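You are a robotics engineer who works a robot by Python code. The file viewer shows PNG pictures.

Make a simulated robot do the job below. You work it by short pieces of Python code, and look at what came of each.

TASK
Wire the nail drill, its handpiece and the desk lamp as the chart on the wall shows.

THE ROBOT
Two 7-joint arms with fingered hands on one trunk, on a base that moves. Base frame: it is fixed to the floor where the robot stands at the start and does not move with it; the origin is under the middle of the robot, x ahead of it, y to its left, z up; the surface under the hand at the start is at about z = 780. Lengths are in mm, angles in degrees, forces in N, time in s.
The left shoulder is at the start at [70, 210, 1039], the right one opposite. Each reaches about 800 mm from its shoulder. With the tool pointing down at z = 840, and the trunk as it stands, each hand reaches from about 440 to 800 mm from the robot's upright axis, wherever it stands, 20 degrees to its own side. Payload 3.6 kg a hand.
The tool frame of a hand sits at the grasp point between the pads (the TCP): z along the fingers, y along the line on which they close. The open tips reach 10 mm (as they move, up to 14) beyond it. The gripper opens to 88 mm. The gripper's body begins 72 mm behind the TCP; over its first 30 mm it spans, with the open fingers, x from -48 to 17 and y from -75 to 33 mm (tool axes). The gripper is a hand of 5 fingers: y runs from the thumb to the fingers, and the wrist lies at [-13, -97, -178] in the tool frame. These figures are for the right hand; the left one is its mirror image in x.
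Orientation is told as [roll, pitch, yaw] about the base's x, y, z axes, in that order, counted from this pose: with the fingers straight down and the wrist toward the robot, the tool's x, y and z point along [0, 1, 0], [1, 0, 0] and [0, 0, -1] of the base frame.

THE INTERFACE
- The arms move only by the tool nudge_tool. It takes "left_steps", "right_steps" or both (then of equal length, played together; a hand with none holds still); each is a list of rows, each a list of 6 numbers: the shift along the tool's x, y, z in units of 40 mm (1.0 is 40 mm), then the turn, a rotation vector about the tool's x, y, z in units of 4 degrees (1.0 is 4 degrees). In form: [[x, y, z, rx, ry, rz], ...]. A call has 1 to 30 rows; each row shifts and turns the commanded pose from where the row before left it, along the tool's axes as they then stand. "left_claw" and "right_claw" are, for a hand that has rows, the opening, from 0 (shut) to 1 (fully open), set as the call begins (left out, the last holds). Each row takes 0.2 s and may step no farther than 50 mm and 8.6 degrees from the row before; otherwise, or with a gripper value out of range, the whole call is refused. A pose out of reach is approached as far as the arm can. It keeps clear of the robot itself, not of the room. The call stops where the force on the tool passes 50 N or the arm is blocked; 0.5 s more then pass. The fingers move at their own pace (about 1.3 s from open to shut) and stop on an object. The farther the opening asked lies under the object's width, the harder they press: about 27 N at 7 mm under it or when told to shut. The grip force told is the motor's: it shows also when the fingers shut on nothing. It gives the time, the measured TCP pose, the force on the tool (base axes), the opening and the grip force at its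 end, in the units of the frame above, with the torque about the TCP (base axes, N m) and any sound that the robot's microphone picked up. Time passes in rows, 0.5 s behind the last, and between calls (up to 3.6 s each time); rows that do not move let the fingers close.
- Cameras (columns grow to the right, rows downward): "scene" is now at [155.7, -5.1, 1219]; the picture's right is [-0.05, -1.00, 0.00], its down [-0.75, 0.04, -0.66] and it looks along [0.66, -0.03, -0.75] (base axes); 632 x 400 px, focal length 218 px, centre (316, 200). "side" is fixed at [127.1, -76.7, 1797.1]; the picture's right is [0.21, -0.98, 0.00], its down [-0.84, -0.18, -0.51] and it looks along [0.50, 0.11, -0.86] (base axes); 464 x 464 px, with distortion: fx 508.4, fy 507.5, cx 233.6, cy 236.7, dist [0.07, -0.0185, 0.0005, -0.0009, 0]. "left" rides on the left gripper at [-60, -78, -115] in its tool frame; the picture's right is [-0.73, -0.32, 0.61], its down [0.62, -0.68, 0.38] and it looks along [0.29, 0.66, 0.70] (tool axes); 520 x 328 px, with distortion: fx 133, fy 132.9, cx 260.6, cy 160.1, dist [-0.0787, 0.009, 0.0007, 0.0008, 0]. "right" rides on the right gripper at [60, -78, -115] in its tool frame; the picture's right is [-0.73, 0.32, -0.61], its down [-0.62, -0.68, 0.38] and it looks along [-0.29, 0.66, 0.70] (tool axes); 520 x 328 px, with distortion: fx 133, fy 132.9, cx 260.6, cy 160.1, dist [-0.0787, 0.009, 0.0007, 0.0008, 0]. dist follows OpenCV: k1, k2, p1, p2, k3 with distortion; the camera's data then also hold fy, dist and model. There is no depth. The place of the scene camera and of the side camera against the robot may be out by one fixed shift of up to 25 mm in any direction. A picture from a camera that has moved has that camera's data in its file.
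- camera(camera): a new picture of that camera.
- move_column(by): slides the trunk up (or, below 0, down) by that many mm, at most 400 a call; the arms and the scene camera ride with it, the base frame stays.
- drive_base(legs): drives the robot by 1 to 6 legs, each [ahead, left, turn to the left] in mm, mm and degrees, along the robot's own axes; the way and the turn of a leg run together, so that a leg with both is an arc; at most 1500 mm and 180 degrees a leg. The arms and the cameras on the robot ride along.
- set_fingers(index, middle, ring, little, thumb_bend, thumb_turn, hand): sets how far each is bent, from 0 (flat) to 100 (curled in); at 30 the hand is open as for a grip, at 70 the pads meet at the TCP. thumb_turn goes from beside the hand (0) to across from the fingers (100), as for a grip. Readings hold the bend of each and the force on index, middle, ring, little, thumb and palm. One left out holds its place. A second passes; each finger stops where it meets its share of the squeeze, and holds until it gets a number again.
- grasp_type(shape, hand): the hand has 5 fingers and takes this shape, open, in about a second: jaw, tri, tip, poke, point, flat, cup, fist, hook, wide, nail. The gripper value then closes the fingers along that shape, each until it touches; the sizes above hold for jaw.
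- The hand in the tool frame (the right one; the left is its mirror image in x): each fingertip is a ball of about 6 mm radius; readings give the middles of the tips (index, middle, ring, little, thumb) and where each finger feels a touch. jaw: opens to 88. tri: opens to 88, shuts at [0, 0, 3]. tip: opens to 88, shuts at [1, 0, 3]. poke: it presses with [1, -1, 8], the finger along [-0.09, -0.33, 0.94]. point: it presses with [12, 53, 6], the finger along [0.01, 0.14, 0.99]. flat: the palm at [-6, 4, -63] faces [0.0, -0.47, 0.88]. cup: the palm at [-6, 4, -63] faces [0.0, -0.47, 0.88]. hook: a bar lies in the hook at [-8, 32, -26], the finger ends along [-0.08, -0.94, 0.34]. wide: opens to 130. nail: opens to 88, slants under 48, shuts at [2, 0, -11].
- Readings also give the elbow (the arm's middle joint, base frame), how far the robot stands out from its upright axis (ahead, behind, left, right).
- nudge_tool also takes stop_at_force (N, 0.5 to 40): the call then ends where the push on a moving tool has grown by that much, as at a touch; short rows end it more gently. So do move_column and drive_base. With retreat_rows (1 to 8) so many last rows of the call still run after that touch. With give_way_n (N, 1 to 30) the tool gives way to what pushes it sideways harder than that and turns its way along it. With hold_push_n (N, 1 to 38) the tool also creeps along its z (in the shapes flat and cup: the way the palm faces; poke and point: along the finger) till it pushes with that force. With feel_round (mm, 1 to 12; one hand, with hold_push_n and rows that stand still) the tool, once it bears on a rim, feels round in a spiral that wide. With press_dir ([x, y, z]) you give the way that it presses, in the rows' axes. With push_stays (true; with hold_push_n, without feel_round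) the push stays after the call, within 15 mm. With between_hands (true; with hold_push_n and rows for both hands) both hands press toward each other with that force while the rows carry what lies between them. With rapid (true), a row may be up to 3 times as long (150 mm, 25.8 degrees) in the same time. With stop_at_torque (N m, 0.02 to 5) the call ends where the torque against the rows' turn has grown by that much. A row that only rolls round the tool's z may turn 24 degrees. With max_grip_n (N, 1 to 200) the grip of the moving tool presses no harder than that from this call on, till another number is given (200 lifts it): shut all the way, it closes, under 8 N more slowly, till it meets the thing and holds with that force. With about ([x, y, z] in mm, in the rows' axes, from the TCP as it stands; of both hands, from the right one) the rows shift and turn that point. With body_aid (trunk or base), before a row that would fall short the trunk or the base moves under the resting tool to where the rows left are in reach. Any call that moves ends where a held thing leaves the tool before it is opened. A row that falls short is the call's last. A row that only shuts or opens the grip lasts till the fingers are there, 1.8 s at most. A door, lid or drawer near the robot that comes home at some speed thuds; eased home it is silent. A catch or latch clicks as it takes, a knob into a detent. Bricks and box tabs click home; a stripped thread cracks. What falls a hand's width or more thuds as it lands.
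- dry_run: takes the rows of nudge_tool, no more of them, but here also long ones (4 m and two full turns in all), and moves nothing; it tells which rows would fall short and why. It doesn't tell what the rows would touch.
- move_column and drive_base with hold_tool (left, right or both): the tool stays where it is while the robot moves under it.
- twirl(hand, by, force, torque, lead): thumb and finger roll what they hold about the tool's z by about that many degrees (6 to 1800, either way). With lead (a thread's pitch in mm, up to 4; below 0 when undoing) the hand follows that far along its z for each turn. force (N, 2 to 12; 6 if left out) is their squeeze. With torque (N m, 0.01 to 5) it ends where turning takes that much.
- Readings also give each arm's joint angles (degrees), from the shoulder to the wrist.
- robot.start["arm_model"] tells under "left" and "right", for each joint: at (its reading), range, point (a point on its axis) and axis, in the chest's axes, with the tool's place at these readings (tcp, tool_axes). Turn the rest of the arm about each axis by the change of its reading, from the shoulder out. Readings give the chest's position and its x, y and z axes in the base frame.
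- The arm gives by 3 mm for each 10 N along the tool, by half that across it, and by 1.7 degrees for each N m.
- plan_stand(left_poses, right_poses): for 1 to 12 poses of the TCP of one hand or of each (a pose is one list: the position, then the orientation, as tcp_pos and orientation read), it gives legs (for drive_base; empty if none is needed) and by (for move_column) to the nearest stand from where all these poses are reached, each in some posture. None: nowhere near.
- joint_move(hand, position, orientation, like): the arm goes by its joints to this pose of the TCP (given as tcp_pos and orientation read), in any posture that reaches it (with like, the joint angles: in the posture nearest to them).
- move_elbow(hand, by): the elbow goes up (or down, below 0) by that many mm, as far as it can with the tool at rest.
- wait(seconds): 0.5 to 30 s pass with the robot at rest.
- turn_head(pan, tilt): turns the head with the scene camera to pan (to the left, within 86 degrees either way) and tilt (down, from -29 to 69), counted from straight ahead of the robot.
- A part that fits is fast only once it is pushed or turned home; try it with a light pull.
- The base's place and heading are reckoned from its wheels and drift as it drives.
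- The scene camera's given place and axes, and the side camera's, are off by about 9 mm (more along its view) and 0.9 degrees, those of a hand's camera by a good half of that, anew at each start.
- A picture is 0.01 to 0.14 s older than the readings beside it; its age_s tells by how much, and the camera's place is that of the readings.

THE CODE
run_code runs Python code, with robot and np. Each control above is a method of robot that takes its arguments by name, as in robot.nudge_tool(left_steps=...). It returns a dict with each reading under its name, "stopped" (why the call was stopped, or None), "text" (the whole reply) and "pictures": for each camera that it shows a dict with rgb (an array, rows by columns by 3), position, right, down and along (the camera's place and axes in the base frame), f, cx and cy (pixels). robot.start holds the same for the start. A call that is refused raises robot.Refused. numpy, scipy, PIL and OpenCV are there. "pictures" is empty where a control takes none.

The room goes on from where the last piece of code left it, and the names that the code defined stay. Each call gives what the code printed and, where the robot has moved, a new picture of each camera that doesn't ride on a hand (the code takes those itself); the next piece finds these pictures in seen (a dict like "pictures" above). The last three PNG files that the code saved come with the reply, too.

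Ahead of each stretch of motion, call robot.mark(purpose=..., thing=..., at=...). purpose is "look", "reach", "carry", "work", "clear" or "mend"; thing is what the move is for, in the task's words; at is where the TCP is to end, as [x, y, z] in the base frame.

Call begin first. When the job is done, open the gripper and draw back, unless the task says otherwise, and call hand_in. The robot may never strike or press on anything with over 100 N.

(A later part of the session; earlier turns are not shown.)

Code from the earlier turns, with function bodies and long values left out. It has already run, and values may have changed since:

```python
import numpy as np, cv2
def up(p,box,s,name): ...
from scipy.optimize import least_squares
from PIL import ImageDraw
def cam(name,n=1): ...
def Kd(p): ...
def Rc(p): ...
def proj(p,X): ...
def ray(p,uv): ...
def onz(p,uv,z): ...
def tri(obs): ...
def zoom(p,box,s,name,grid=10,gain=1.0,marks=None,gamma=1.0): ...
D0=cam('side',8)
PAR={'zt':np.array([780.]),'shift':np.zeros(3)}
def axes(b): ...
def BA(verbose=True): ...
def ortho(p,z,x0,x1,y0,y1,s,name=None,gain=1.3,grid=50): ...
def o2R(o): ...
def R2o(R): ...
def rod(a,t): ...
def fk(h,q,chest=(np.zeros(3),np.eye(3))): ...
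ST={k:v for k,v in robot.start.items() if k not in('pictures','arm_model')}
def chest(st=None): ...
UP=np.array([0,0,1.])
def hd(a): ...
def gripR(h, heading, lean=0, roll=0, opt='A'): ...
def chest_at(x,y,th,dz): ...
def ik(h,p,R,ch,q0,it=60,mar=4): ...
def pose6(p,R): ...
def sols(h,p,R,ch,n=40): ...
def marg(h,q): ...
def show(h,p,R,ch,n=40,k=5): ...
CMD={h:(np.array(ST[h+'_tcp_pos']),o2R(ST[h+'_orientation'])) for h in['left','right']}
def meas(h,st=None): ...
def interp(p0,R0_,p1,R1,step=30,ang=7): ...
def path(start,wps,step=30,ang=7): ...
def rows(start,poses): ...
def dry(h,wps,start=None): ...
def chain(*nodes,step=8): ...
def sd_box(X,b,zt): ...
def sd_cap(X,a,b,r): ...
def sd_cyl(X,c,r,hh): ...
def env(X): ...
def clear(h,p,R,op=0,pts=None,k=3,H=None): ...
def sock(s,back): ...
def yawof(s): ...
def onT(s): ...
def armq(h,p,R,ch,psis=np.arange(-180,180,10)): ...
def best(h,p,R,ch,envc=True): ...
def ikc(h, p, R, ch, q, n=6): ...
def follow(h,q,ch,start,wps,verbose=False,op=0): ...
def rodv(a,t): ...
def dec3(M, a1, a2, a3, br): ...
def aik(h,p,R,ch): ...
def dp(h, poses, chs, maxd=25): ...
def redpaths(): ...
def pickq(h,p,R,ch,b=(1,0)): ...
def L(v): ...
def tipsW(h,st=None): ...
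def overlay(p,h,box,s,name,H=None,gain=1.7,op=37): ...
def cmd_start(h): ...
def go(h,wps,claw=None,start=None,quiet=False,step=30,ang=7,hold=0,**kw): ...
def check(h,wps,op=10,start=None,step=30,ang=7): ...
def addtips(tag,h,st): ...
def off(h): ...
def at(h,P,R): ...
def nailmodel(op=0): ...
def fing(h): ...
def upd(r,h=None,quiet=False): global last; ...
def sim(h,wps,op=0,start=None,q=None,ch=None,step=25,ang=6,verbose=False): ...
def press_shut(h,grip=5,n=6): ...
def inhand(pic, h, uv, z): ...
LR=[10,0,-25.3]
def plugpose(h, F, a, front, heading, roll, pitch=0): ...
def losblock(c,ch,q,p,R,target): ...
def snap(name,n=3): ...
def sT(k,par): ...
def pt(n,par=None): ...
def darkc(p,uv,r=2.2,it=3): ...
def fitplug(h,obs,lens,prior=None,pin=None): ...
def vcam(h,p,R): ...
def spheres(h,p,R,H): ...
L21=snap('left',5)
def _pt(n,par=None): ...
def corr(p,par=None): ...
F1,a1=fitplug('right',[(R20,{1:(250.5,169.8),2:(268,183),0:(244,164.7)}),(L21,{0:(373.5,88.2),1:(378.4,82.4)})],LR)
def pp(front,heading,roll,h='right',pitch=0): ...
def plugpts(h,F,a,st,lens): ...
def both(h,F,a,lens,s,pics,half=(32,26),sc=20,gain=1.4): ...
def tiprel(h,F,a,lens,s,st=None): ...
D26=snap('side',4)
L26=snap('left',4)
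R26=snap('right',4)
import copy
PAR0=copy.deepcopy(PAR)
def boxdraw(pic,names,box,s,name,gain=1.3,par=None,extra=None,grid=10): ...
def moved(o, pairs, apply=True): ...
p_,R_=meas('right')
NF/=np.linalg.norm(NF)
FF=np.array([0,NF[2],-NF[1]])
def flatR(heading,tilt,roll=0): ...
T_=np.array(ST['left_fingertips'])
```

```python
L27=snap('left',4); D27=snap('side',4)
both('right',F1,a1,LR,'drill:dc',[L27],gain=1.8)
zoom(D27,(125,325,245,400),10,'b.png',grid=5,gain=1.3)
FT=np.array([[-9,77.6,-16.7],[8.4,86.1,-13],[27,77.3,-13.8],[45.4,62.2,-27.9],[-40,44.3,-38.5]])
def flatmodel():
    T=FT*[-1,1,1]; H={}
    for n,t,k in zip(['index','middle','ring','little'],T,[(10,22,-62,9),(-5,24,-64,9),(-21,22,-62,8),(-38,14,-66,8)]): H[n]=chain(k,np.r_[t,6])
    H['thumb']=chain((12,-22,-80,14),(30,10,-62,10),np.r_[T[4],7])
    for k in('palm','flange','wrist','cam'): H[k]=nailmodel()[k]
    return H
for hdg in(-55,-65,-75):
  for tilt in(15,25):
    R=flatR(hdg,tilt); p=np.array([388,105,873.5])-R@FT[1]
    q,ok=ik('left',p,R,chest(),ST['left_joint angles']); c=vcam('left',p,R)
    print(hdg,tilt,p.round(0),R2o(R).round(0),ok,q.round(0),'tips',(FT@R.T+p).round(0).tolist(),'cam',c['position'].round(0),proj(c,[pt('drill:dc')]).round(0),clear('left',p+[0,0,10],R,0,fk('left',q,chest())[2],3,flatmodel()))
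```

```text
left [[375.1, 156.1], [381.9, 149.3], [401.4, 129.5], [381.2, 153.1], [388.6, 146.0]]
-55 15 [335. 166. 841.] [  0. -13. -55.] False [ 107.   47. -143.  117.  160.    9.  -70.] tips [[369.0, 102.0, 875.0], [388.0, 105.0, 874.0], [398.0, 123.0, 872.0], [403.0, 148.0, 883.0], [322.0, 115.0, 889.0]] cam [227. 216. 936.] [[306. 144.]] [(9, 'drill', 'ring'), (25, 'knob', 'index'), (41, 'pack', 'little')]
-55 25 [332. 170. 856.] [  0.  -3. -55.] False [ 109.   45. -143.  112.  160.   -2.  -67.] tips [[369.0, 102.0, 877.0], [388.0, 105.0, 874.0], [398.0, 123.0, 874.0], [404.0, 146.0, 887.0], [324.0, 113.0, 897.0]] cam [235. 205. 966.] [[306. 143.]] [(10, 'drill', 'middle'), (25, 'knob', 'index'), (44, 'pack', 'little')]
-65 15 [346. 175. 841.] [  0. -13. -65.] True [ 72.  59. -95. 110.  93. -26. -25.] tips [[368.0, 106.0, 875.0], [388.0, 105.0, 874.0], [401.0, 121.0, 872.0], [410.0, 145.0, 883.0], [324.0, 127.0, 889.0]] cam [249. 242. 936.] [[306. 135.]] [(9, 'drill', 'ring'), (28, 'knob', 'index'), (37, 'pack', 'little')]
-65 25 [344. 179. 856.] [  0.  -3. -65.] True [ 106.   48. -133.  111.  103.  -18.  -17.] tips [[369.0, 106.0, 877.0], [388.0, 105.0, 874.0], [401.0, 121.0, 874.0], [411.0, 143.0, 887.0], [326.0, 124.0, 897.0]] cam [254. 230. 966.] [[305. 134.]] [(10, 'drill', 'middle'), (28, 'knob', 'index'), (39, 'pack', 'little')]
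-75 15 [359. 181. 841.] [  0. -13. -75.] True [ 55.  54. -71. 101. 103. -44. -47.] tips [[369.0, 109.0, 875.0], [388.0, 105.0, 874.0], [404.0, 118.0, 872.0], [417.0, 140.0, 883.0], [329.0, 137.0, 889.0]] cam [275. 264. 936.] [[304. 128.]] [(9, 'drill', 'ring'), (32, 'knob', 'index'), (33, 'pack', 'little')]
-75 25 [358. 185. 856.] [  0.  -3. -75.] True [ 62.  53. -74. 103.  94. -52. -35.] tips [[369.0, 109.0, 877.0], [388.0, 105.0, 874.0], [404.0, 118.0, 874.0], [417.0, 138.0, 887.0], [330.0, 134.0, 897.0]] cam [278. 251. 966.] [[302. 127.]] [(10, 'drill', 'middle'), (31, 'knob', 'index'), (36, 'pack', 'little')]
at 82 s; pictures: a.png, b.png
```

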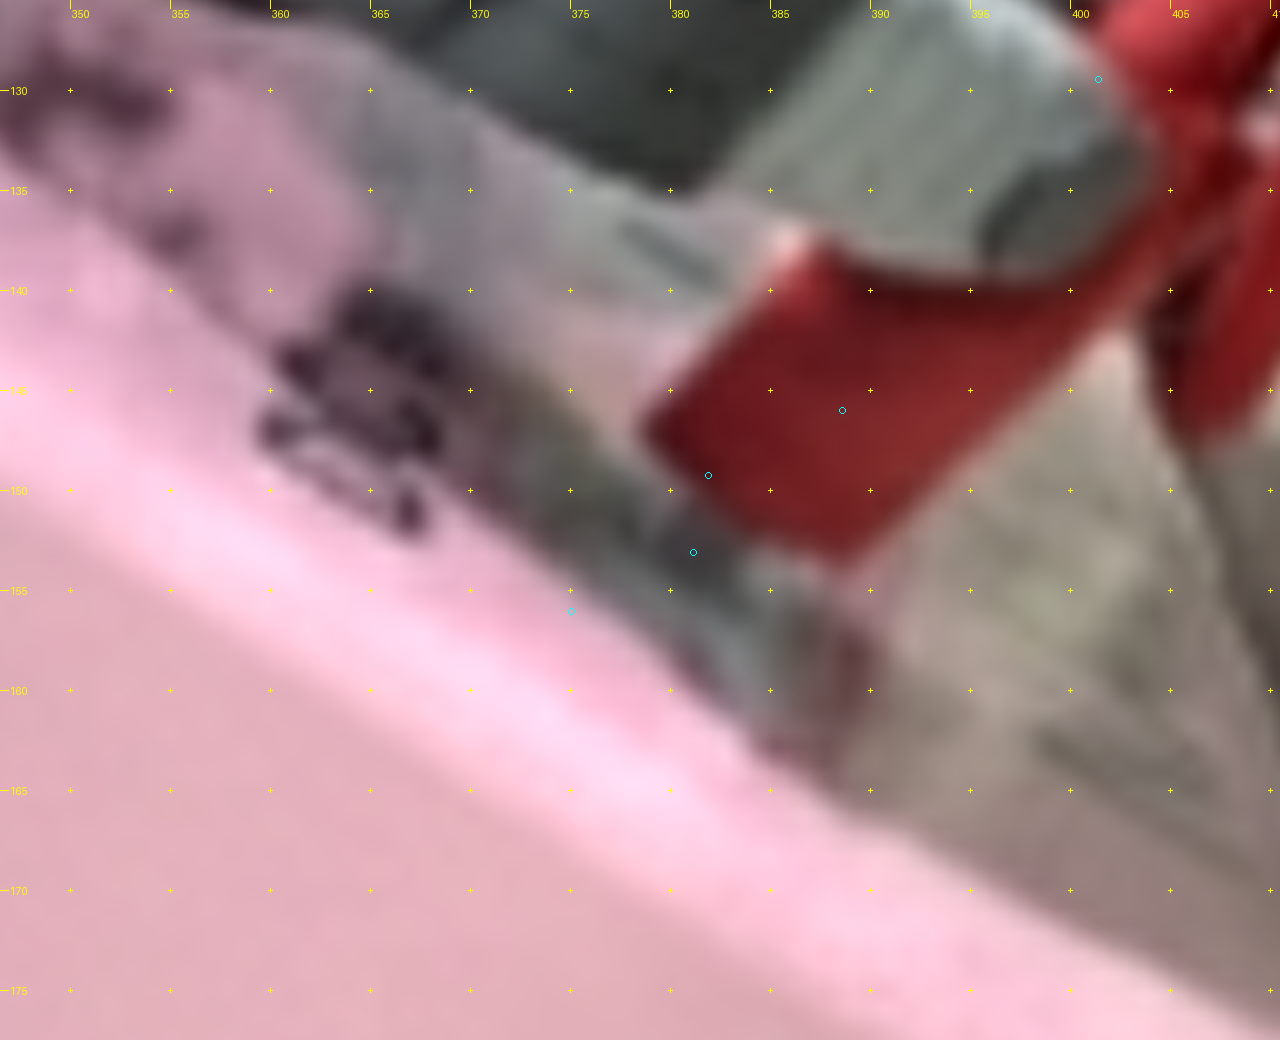

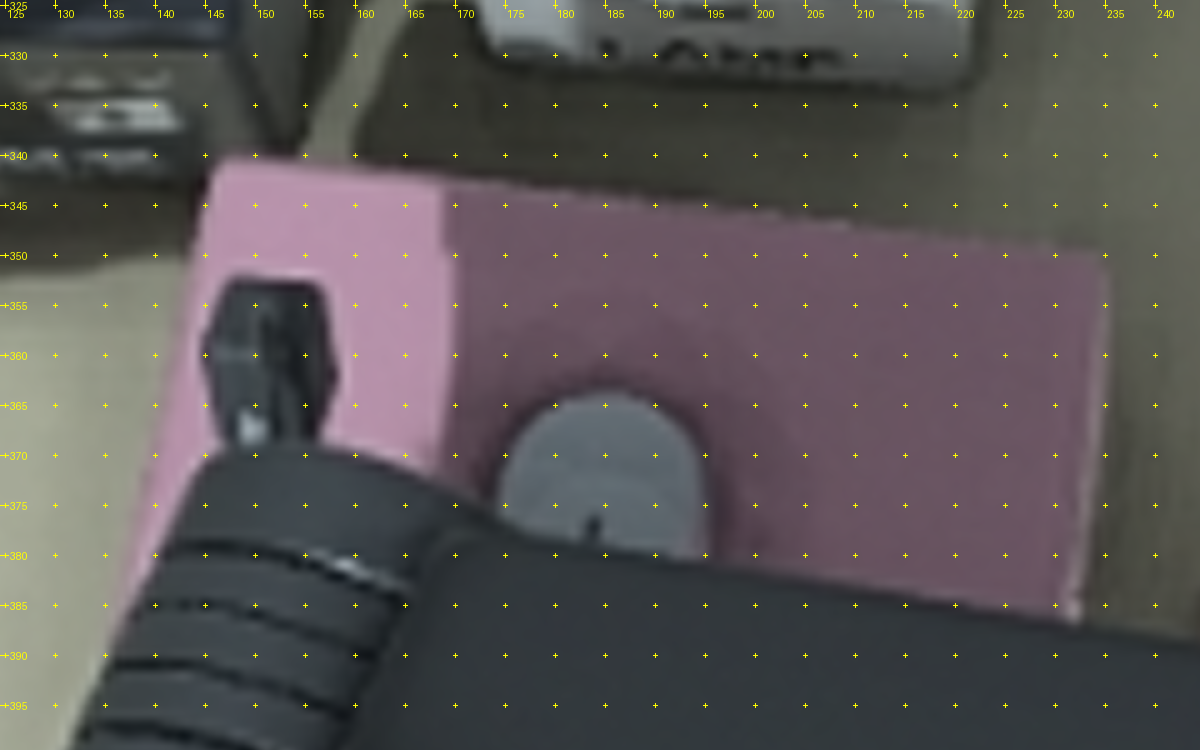

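```python
def W(h,p,R,H): 
    A=np.vstack([np.array(v) for v in H.values()]); n=sum([[k]*len(v) for k,v in H.items()],[])
    return np.c_[(A[:,:3]*[1 if h=='right' else -1,1,1])@R.T+p,A[:,3]],n
def mutual(pl,Hl,pr,Hr):
    A,na=W('left',*pl,Hl); B,nb=W('right',*pr,Hr); d=np.linalg.norm(A[:,None,:3]-B[None,:,:3],axis=2)-A[:,3,None]-B[None,:,3]; i,j=np.unravel_index(d.argmin(),d.shape); return round(d.min()),na[i],nb[j]
PAR['drill'][:2]+=[0.8,-0.5]
Rf=flatR(-74,15,-3); atF=lambda P,R:(np.array(P,float)-R@FT[1],R)
wps=[atF([378,165,900],flatR(-68,8,-3)),atF([386,104,881],Rf)]
print((FT@Rf.T+wps[1][0]).round(1))
for p_,R_ in path(CMD['left'],wps,30,7): print(p_.round(0),clear('left',p_,R_,0,None,2,flatmodel()),mutual((p_,R_),flatmodel(),meas('right'),nailmodel()))
sim('left',wps); print(robot.dry_run(left_steps=rows(CMD['left'],path(CMD['left'],wps,30,7)))['text'])
```

```text
[[366.8 107.7 883.6]
 [386.  104.  881. ]
 [401.2 117.7 878.8]
 [414.1 140.3 888.2]
 [327.  134.8 898.8]]
[356. 204. 896.] [(84, 'drill', 'thumb'), (100, 'pack', 'palm')] (44, 'index', 'cam')
[353. 209. 890.] [(82, 'drill', 'thumb'), (97, 'pack', 'palm')] (43, 'index', 'cam')
[350. 214. 884.] [(80, 'drill', 'thumb'), (92, 'pack', 'little')] (44, 'index', 'cam')
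[348. 218. 878.] [(70, 'drill', 'index'), (80, 'pack', 'little')] (46, 'index', 'cam')
[345. 223. 871.] [(60, 'drill', 'index'), (68, 'pack', 'little')] (50, 'index', 'cam')
[342. 227. 865.] [(48, 'drill', 'middle'), (56, 'pack', 'little')] (56, 'index', 'cam')
[339. 232. 859.] [(37, 'drill', 'middle'), (43, 'pack', 'little')] (64, 'index', 'cam')
[346. 205. 854.] [(17, 'drill', 'ring'), (37, 'pack', 'little')] (51, 'index', 'cam')
[353. 179. 849.] [(6, 'drill', 'ring'), (30, 'knob', 'index')] (44, 'index', 'cam')
sim clearance (15, 'drill', 'index', [353.0, 179.0, 849.0]) margin (26, [1.0, 44.0, -15.0, 108.0, 138.0, -32.0, -107.0]) end [ 48.  53. -60. 102.  99. -49. -42.]
every row is in reach
left fingertips at the last pose, as now bent (base frame): [[367.0, 106.0, 884.0], [386.0, 103.0, 881.0], [401.0, 117.0, 880.0], [413.0, 139.0, 889.0], [327.0, 133.0, 899.0]]
at 82 s; pictures: scene, side
```

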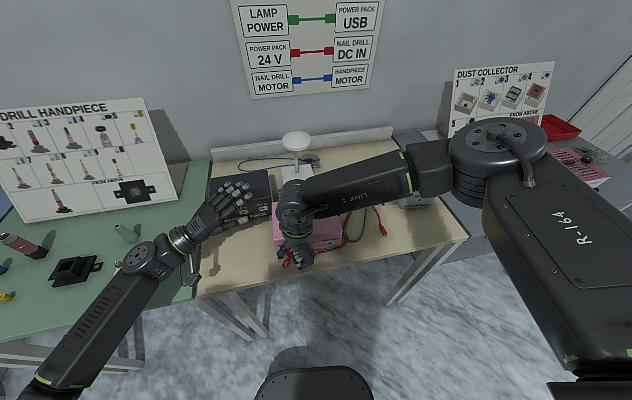

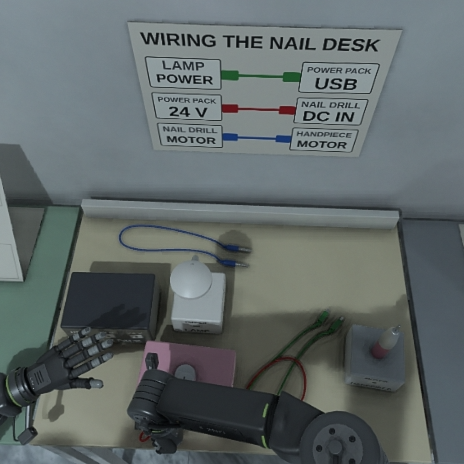

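```python
Rf=flatR(-74,15,4)
wps=[atF([378,160,900],flatR(-68,8,3)),atF([386,104,880],Rf)]
print((FT@Rf.T+wps[1][0]).round(1))
robot.mark(purpose='reach',thing='nail drill (to hold it still)',at=L(wps[1][0]-[0,0,7]))
r=go('left',wps)
robot.mark(purpose='work',thing='nail drill (hold it down)',at=L(wps[1][0]-[0,0,12]))
r=go('left',[(wps[1][0]-[0,0,5],Rf)],hold=9,hold_push_n=16,press_dir=[float(v) for v in Rf.T@-UP],push_stays=True)
print(ST['left_finger forces'],ST['left_bend'],tipsW('left').round(0).tolist(), ST['right_contact_force'],ST['right_tcp_pos'])
L28=snap('left',4); zoom(L28,(0,0,520,328),3,'a.png',grid=20,gain=1.3)
c=corr(L28); u=proj(c,[pt('drill:dc')])[0].astype(int); zoom(L28,(u[0]-30,u[1]-28,u[0]+34,u[1]+24),20,'b.png',grid=5,gain=1.7,marks=proj(c,plugpts('right',F1,a1,ST,LR)+[pt('drill:dc')]))
```

```text
[[366.8 108.3 880.5]
 [386.  104.  880. ]
 [401.7 117.3 880. ]
 [414.2 139.1 891.6]
 [326.3 136.2 892.1]]
t 84.1 stopped: None
  left [359.7, 179.6, 849.0] [3.9, -12.9, -75.6] F [0.1, -0.7, -1.1] T [0.02, 0.02, 0.01] open 0.0 grip 0.1 q [47.0, 53.0, -60.0, 104.0, 94.0, -47.0, -44.0]
  > left joints allow a turn about the tool's z of: [150.0, -90.0]
t 86.8 stopped: None
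  left [361.2, 178.9, 828.2] [4.2, -15.4, -75.6] F [-0.2, 2.7, 14.0] T [-1.15, -0.33, 0.04] open 0.0 grip 0.1 q [44.0, 53.0, -59.0, 102.0, 96.0, -44.0, -49.0]
  > left joints allow a turn about the tool's z of: [150.0, -90.0]
[5.0, 6.3, 2.7, 0.0, 0.0, 0.0] [0.0, 0.0, 0.0, 0.0, 32.0, 0.0] [[369.0, 105.0, 873.0], [388.0, 100.0, 873.0], [405.0, 115.0, 873.0], [417.0, 139.0, 878.0], [334.0, 135.0, 877.0]] [2.8, -0.1, -0.5] [271.3, 101.7, 813.8]
at 87 s; pictures: scene, side, a.png, b.png
```

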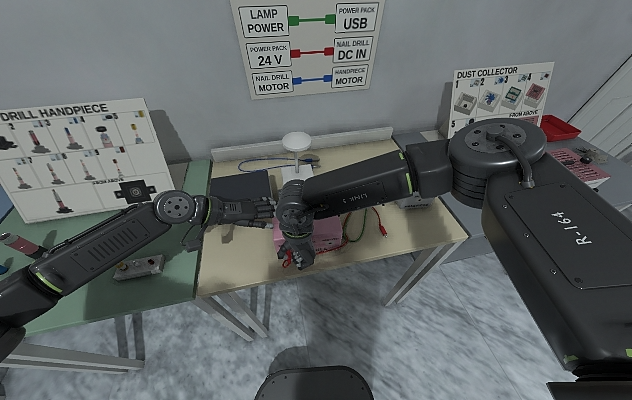

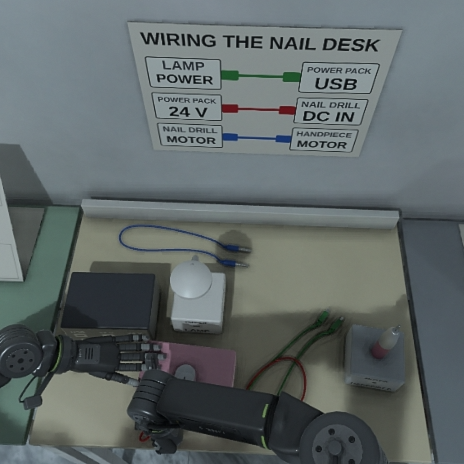

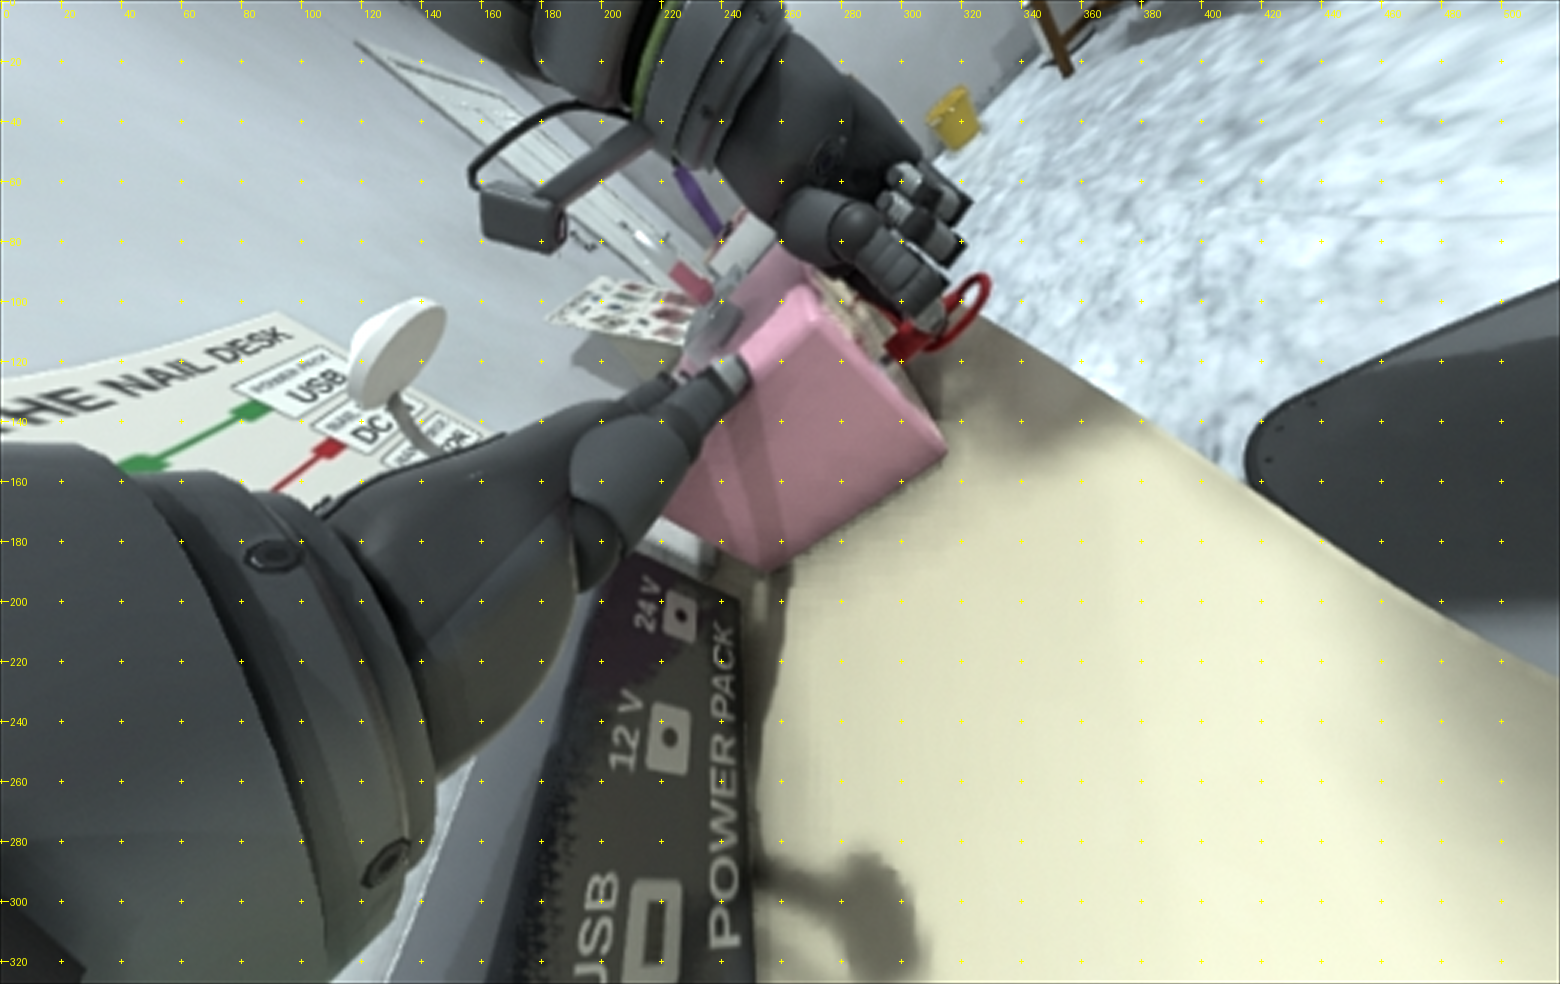

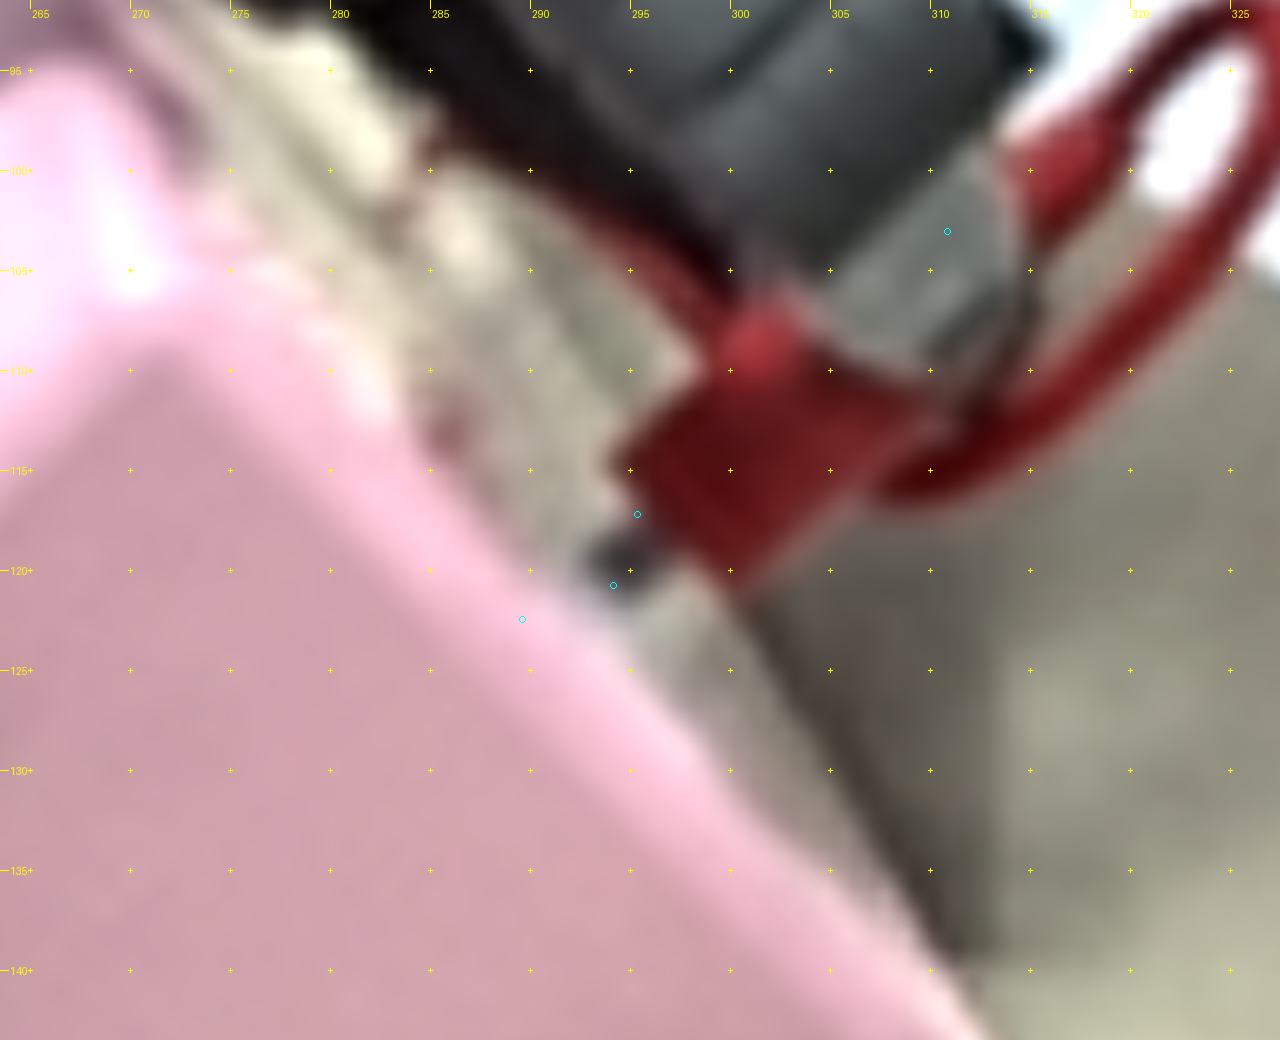

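```python
fD,lD=axes(PAR['drill'])
p_,R_=CMD['right']; pm,Rm=meas('right'); print('off',p_-pm)
piv=pm+Rm@(F1+a1*7); Rz=rod(UP,np.radians(-3))
p1=piv+Rz@(p_-piv); R1=Rz@R_
robot.mark(purpose='work',thing='red plug into NAIL DRILL DC IN',at=L(pm+fD*7))
r=go('right',[(p1+fD*2,R1),(p1+fD*10,R1)],step=1.0,ang=1.5,stop_at_force=15)
print(ST['left_contact_force'],ST['left_tcp_pos']); fing('right')
def look(h,pic,X,name='b.png',half=(32,26),sc=20,gain=1.7,marks=None):
    c=corr(pic); u=proj(c,[X])[0].astype(int); zoom(pic,(u[0]-half[0],u[1]-half[1],u[0]+half[0],u[1]+half[1]),sc,name,grid=5,gain=gain,marks=None if marks is None else proj(c,marks))
L29=snap('left',4); look('left',L29,pt('drill:dc'),marks=plugpts('right',F1,a1,ST,LR)+[pt('drill:dc')])
```

```text
off [-1.79694122 -1.38259941 -1.5       ]
t 89.5 stopped: None
  right [276.9, 104.8, 812.6] [-9.5, 39.3, -91.1] F [-8.6, -2.7, -1.3] T [-0.03, -0.1, -0.19] open 6.4 grip 14.1 q [90.0, 12.0, -114.0, 97.0, -85.0, 65.0, -13.0]
  > right joints allow a turn about the tool's z of: [360.0, -80.0]
[2.6, 1.9, 16.1] [359.9, 177.4, 832.9]
  tips [[2.9, 8.6, -10.1], [-2.0, -9.8, -12.7]] ff [13.3, 0.0, 0.1, 0.1, 11.5, 1.4] touch [[3.0, 6.6, -9.5], None, None, None, [-1.6, -6.4, -11.4]]
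at 90 s; pictures: scene, side, b.png
```

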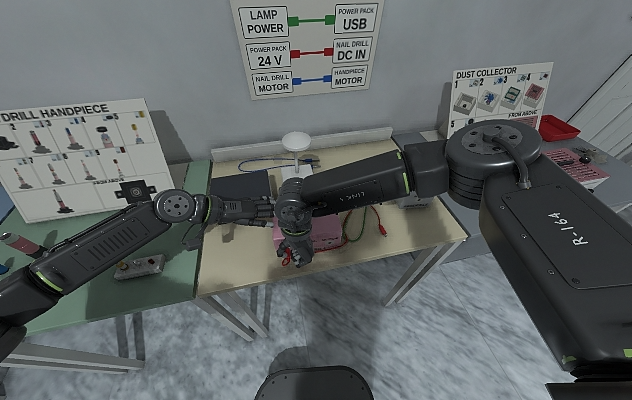

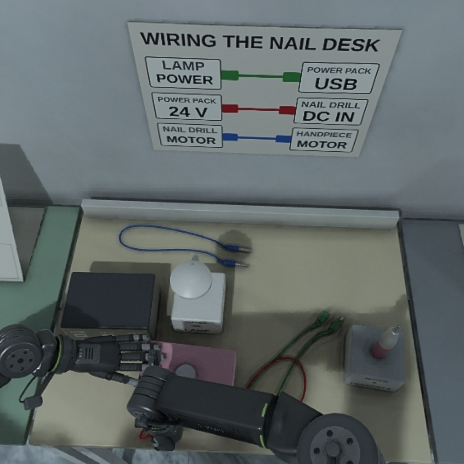

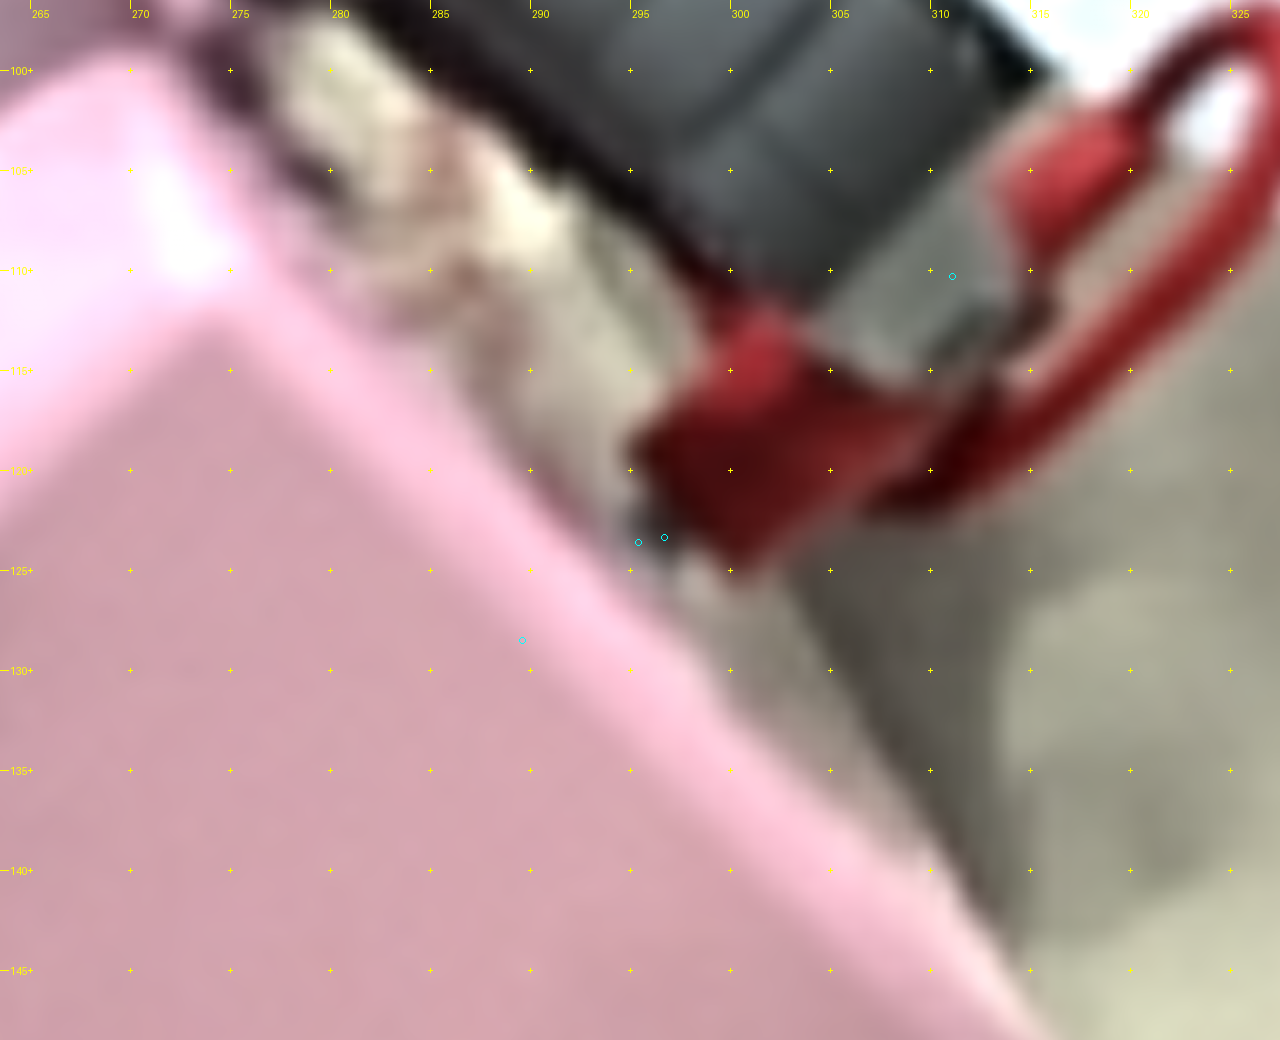

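```python
print(clear('right',*meas('right'),0,None,3))
A,n=W('right',*meas('right'),nailmodel()); d=sd_box(A[:,:3],PAR['drill'],780.2)-A[:,3]
for i in d.argsort()[:6]: print(n[i],A[i].round(0),d[i].round(1))
zoom(L29,(235,50,335,140),12,'a.png',grid=5,gain=1.8)
R29=snap('right',4); zoom(R29,(215,115,335,235),10,'b.png',grid=5,gain=1.8)
S29=snap('scene',4); zoom(S29,(260,215,330,280),16,'c.png',grid=5,gain=1.6)
```

```text
[(0, 'drill', 'palm'), (39, 'knob', 'palm'), (82, 'head', 'cam')]
palm [293.  54. 869.  14.] -0.3
palm [293.  52. 861.  14.] 0.1
palm [293.  49. 853.  13.] 0.6
index [296.  50. 845.   9.] 1.7
palm [292.  56. 876.  14.] 2.0
index [293.  51. 837.   8.] 5.2
at 90 s; pictures: a.png, b.png, c.png
```

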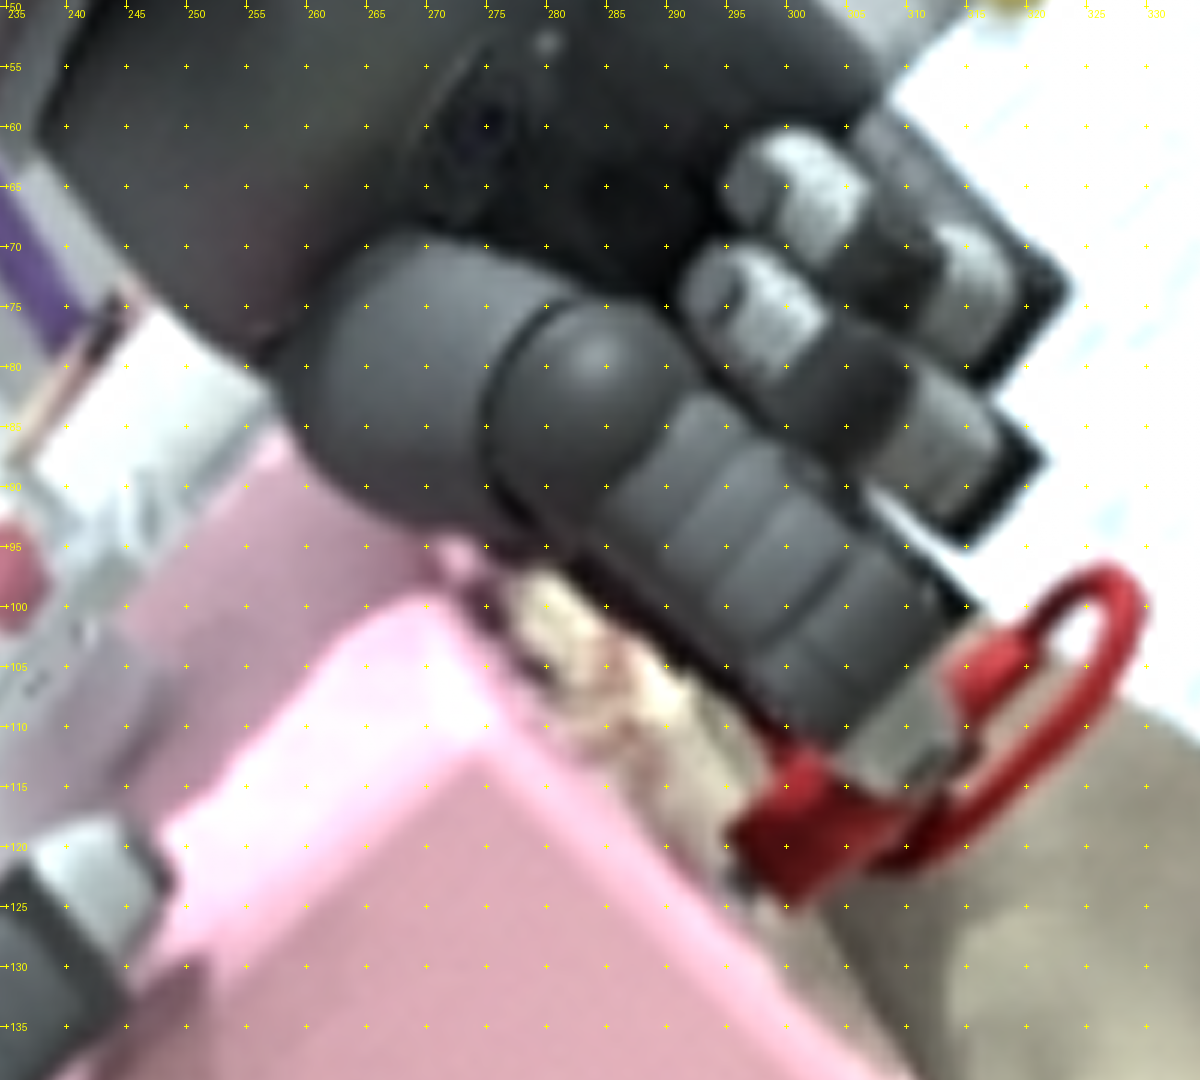

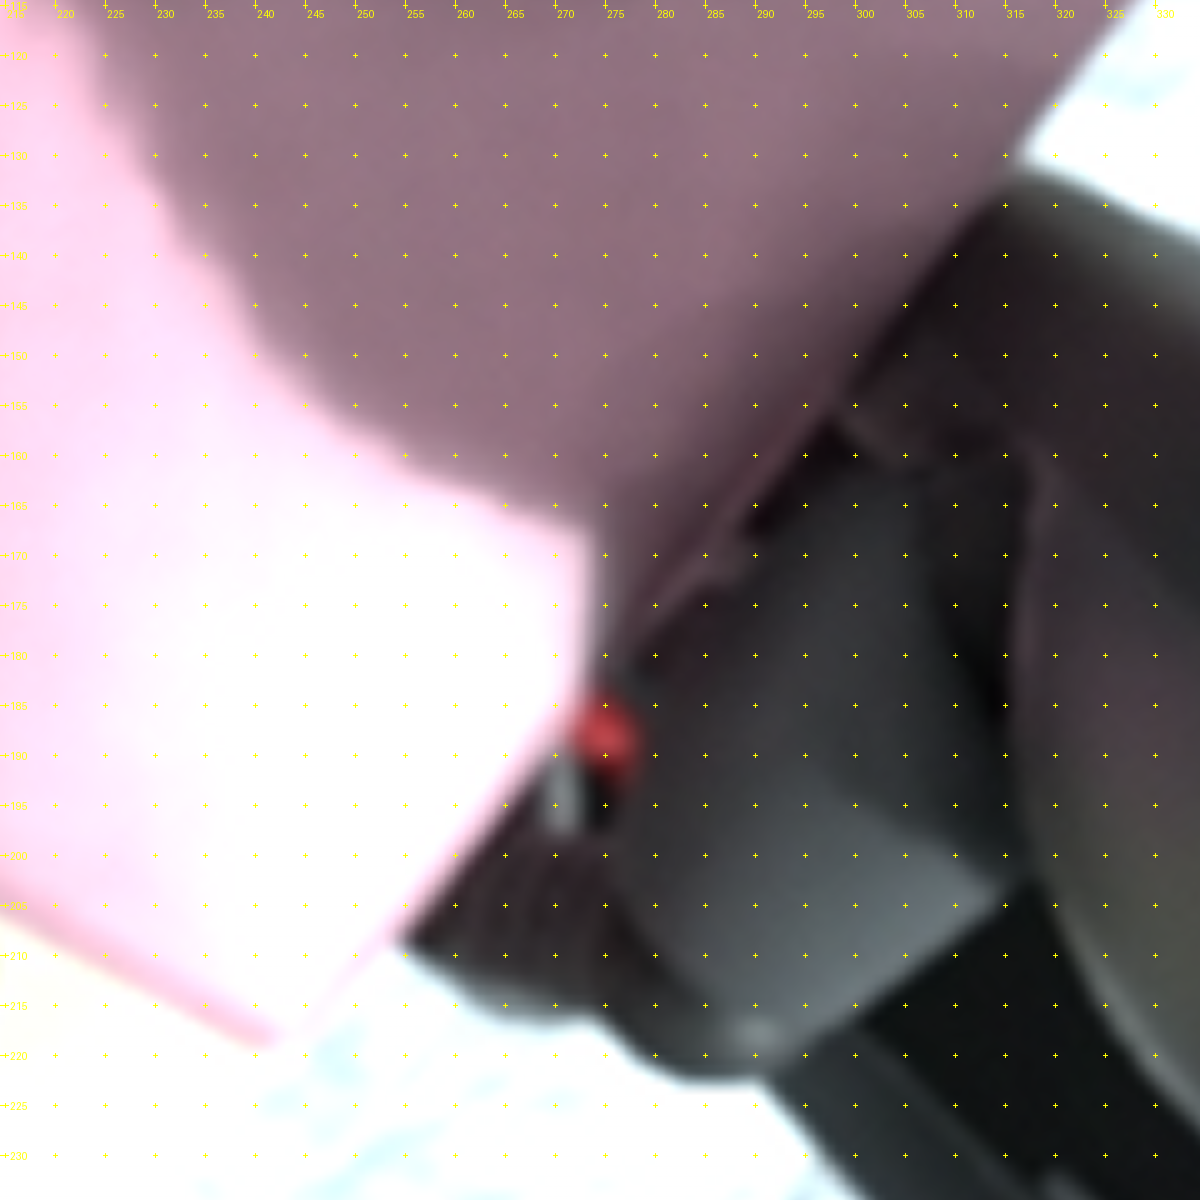

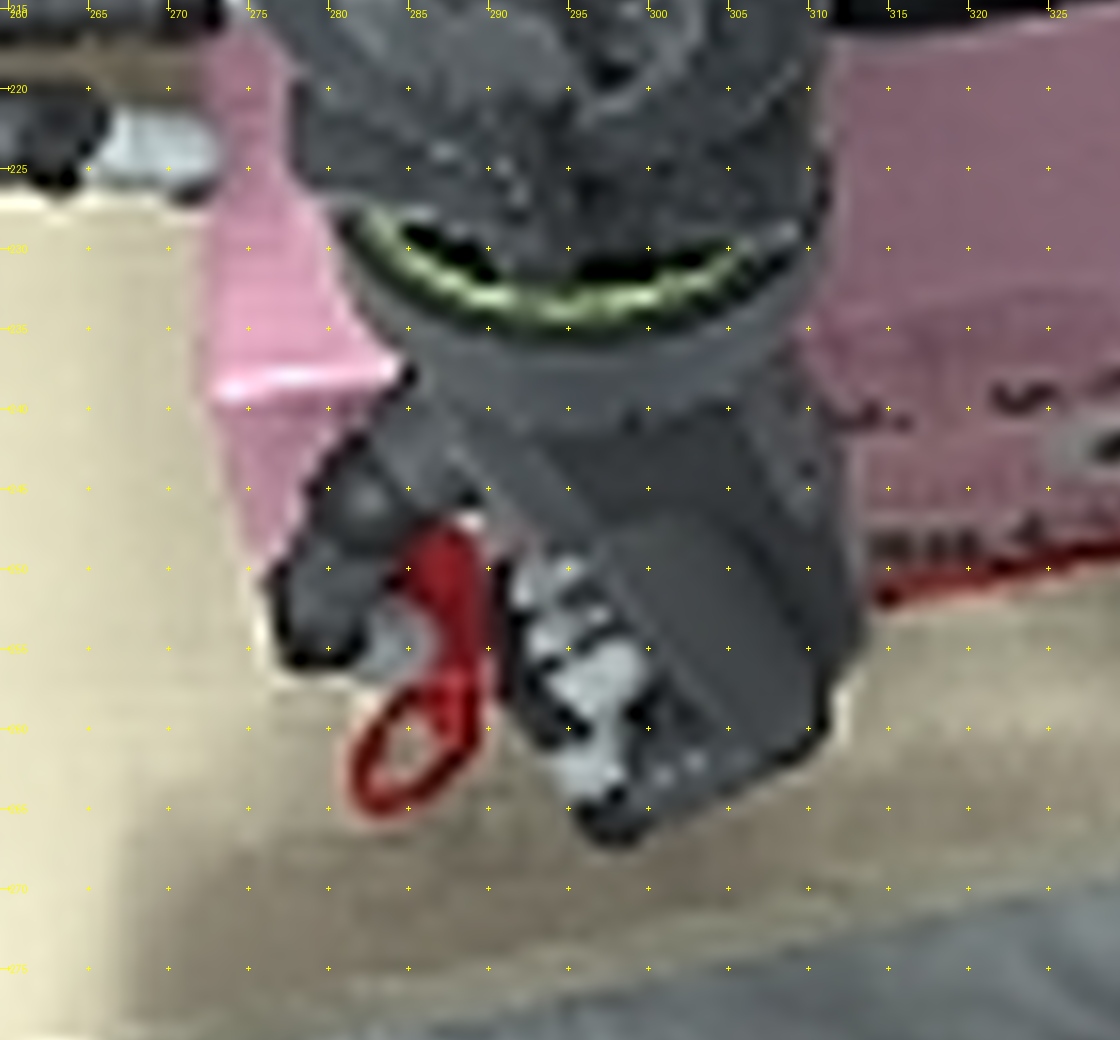

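```python
def about(pose,ptool,Rnew): p,R=pose; return (p+R@ptool-Rnew@ptool,Rnew)
Ry=lambda d:rod(np.array([0,1.,0]),np.radians(d))
pin=np.array([0.7,0,-10.5]); p1,R1=about(CMD['right'],pin,rod(UP,np.radians(1.5))@CMD['right'][1]@Ry(10))
print(clear('right',p1+fD*2,R1,0,None,2),(p1-CMD['right'][0]).round(1)); sim('right',[(p1+fD*7,R1)])
robot.mark(purpose='work',thing='red plug into NAIL DRILL DC IN',at=L(p1+fD*4))
r=go('right',[(p1+fD*0.5,R1,1.0,2.5),(p1+fD*6.5,R1,1.0,2.5)],stop_at_force=10)
print(ST['left_contact_force'],ST['left_tcp_pos']); fing('right')
L30=snap('left',4); look('left',L30,pt('drill:dc'),marks=[pt('drill:dc')])
```

```text
[(5, 'drill', 'index'), (44, 'knob', 'palm')] [ 1.6  0.1 -0.2]
sim clearance (-1, 'drill', 'palm', [284.0, 103.0, 812.0]) margin (18, [91.0, 12.0, -115.0, 98.0, -89.0, 63.0, -8.0]) end [  92.   12. -116.  101.  -93.   62.   -1.]
t 92.0 stopped: None
  right [283.1, 104.8, 813.5] [0.6, 39.4, -89.7] F [-14.1, -1.2, -2.4] T [0.0, -0.03, -0.13] open 6.3 grip 14.6 q [92.0, 12.0, -116.0, 102.0, -94.0, 62.0, 1.0]
  > right joints allow a turn about the tool's z of: [350.0, -70.0]
  > heard: snap
[1.4, 0.2, 16.8] [359.8, 177.2, 833.1]
  tips [[2.9, 8.6, -10.1], [-3.4, -10.3, -12.8]] ff [13.7, 0.0, 0.0, 0.0, 11.9, 0.0] touch [[3.1, 6.1, -9.8], None, None, None, [-2.7, -6.0, -12.0]]
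at 92 s; pictures: scene, side, b.png
```

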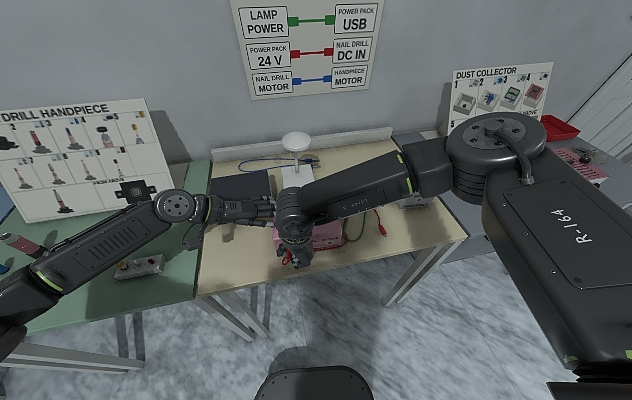

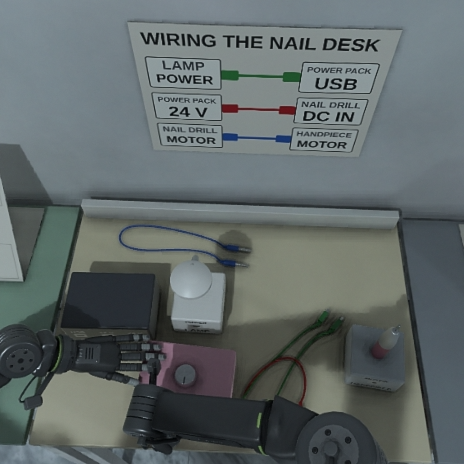

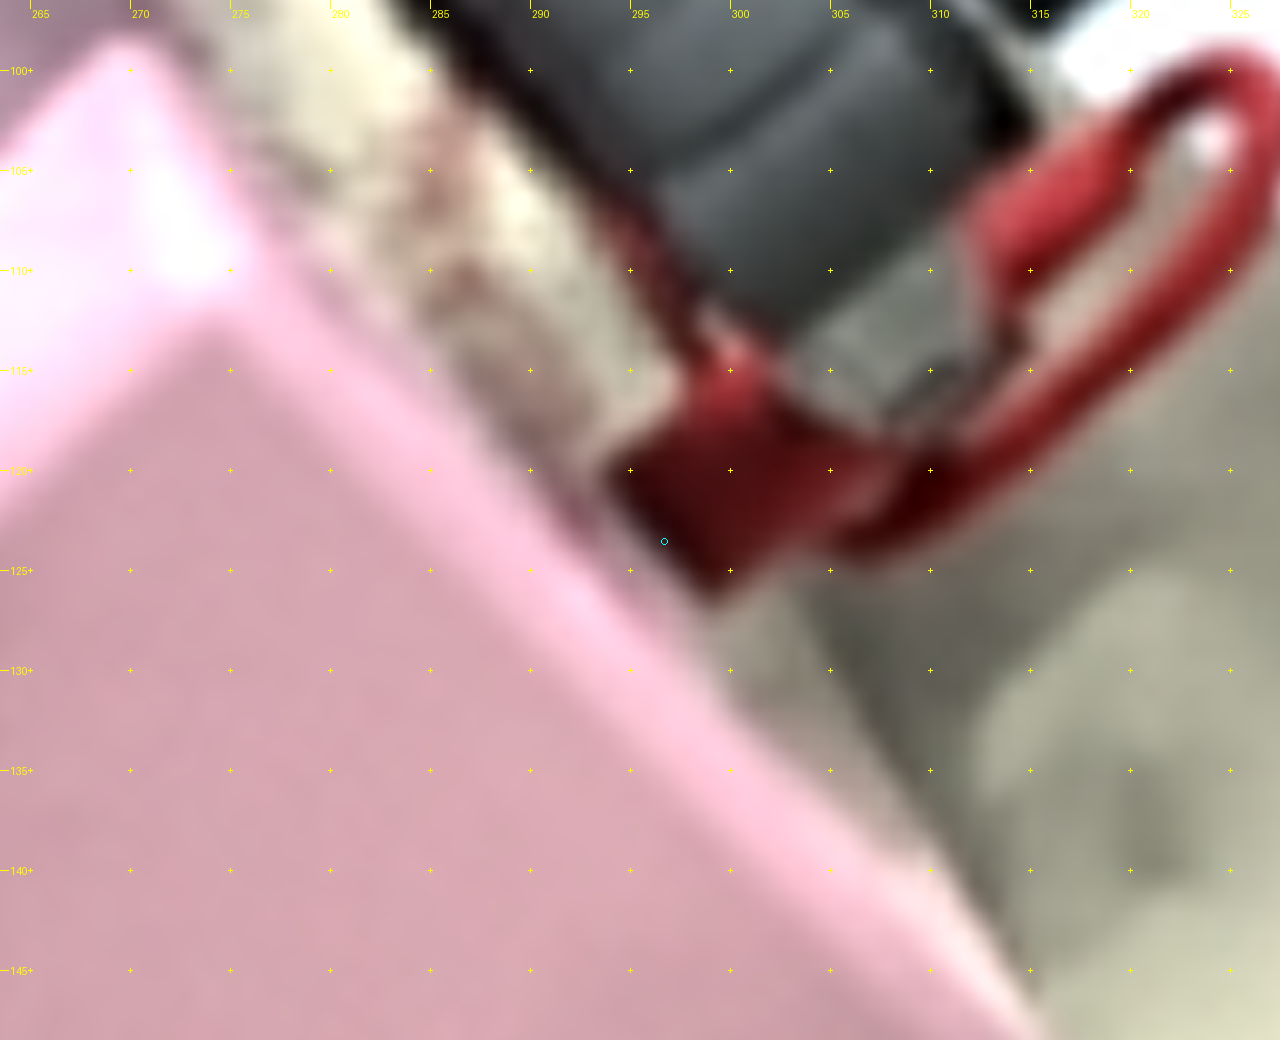

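```python
p_,R_=CMD['right']; print(off('right'))
robot.mark(purpose='work',thing='red plug in DC IN (light pull)',at=L(meas('right')[0]-fD*6))
r=go('right',[(p_-fD*9,R_,1.5,2.5)],hold=2,stop_at_force=17)
print(ST['left_contact_force'],off('right')); fing('right')
L31=snap('left',4); look('left',L31,pt('drill:dc'),marks=[pt('drill:dc')])
```

```text
[ 4.55352771 -1.06746115 -1.39704803]
t 94.0 stopped: None
  right [280.1, 104.6, 813.7] [0.6, 39.4, -89.4] F [0.7, -0.1, -3.3] T [0.0, 0.04, 0.0] open 6.4 grip 13.8 q [92.0, 12.0, -116.0, 103.0, -95.0, 62.0, 2.0]
  > right joints allow a turn about the tool's z of: [340.0, -70.0]
[0.8, 1.4, 16.3] [-1.40682297 -1.71133065 -1.59704803]
  tips [[2.9, 8.6, -10.1], [-0.7, -10.4, -12.5]] ff [13.7, 0.0, 0.1, 0.0, 12.1, 0.0] touch [[3.1, 5.8, -10.0], None, None, None, [-0.1, -6.1, -11.9]]
at 94 s; pictures: scene, side, b.png
```

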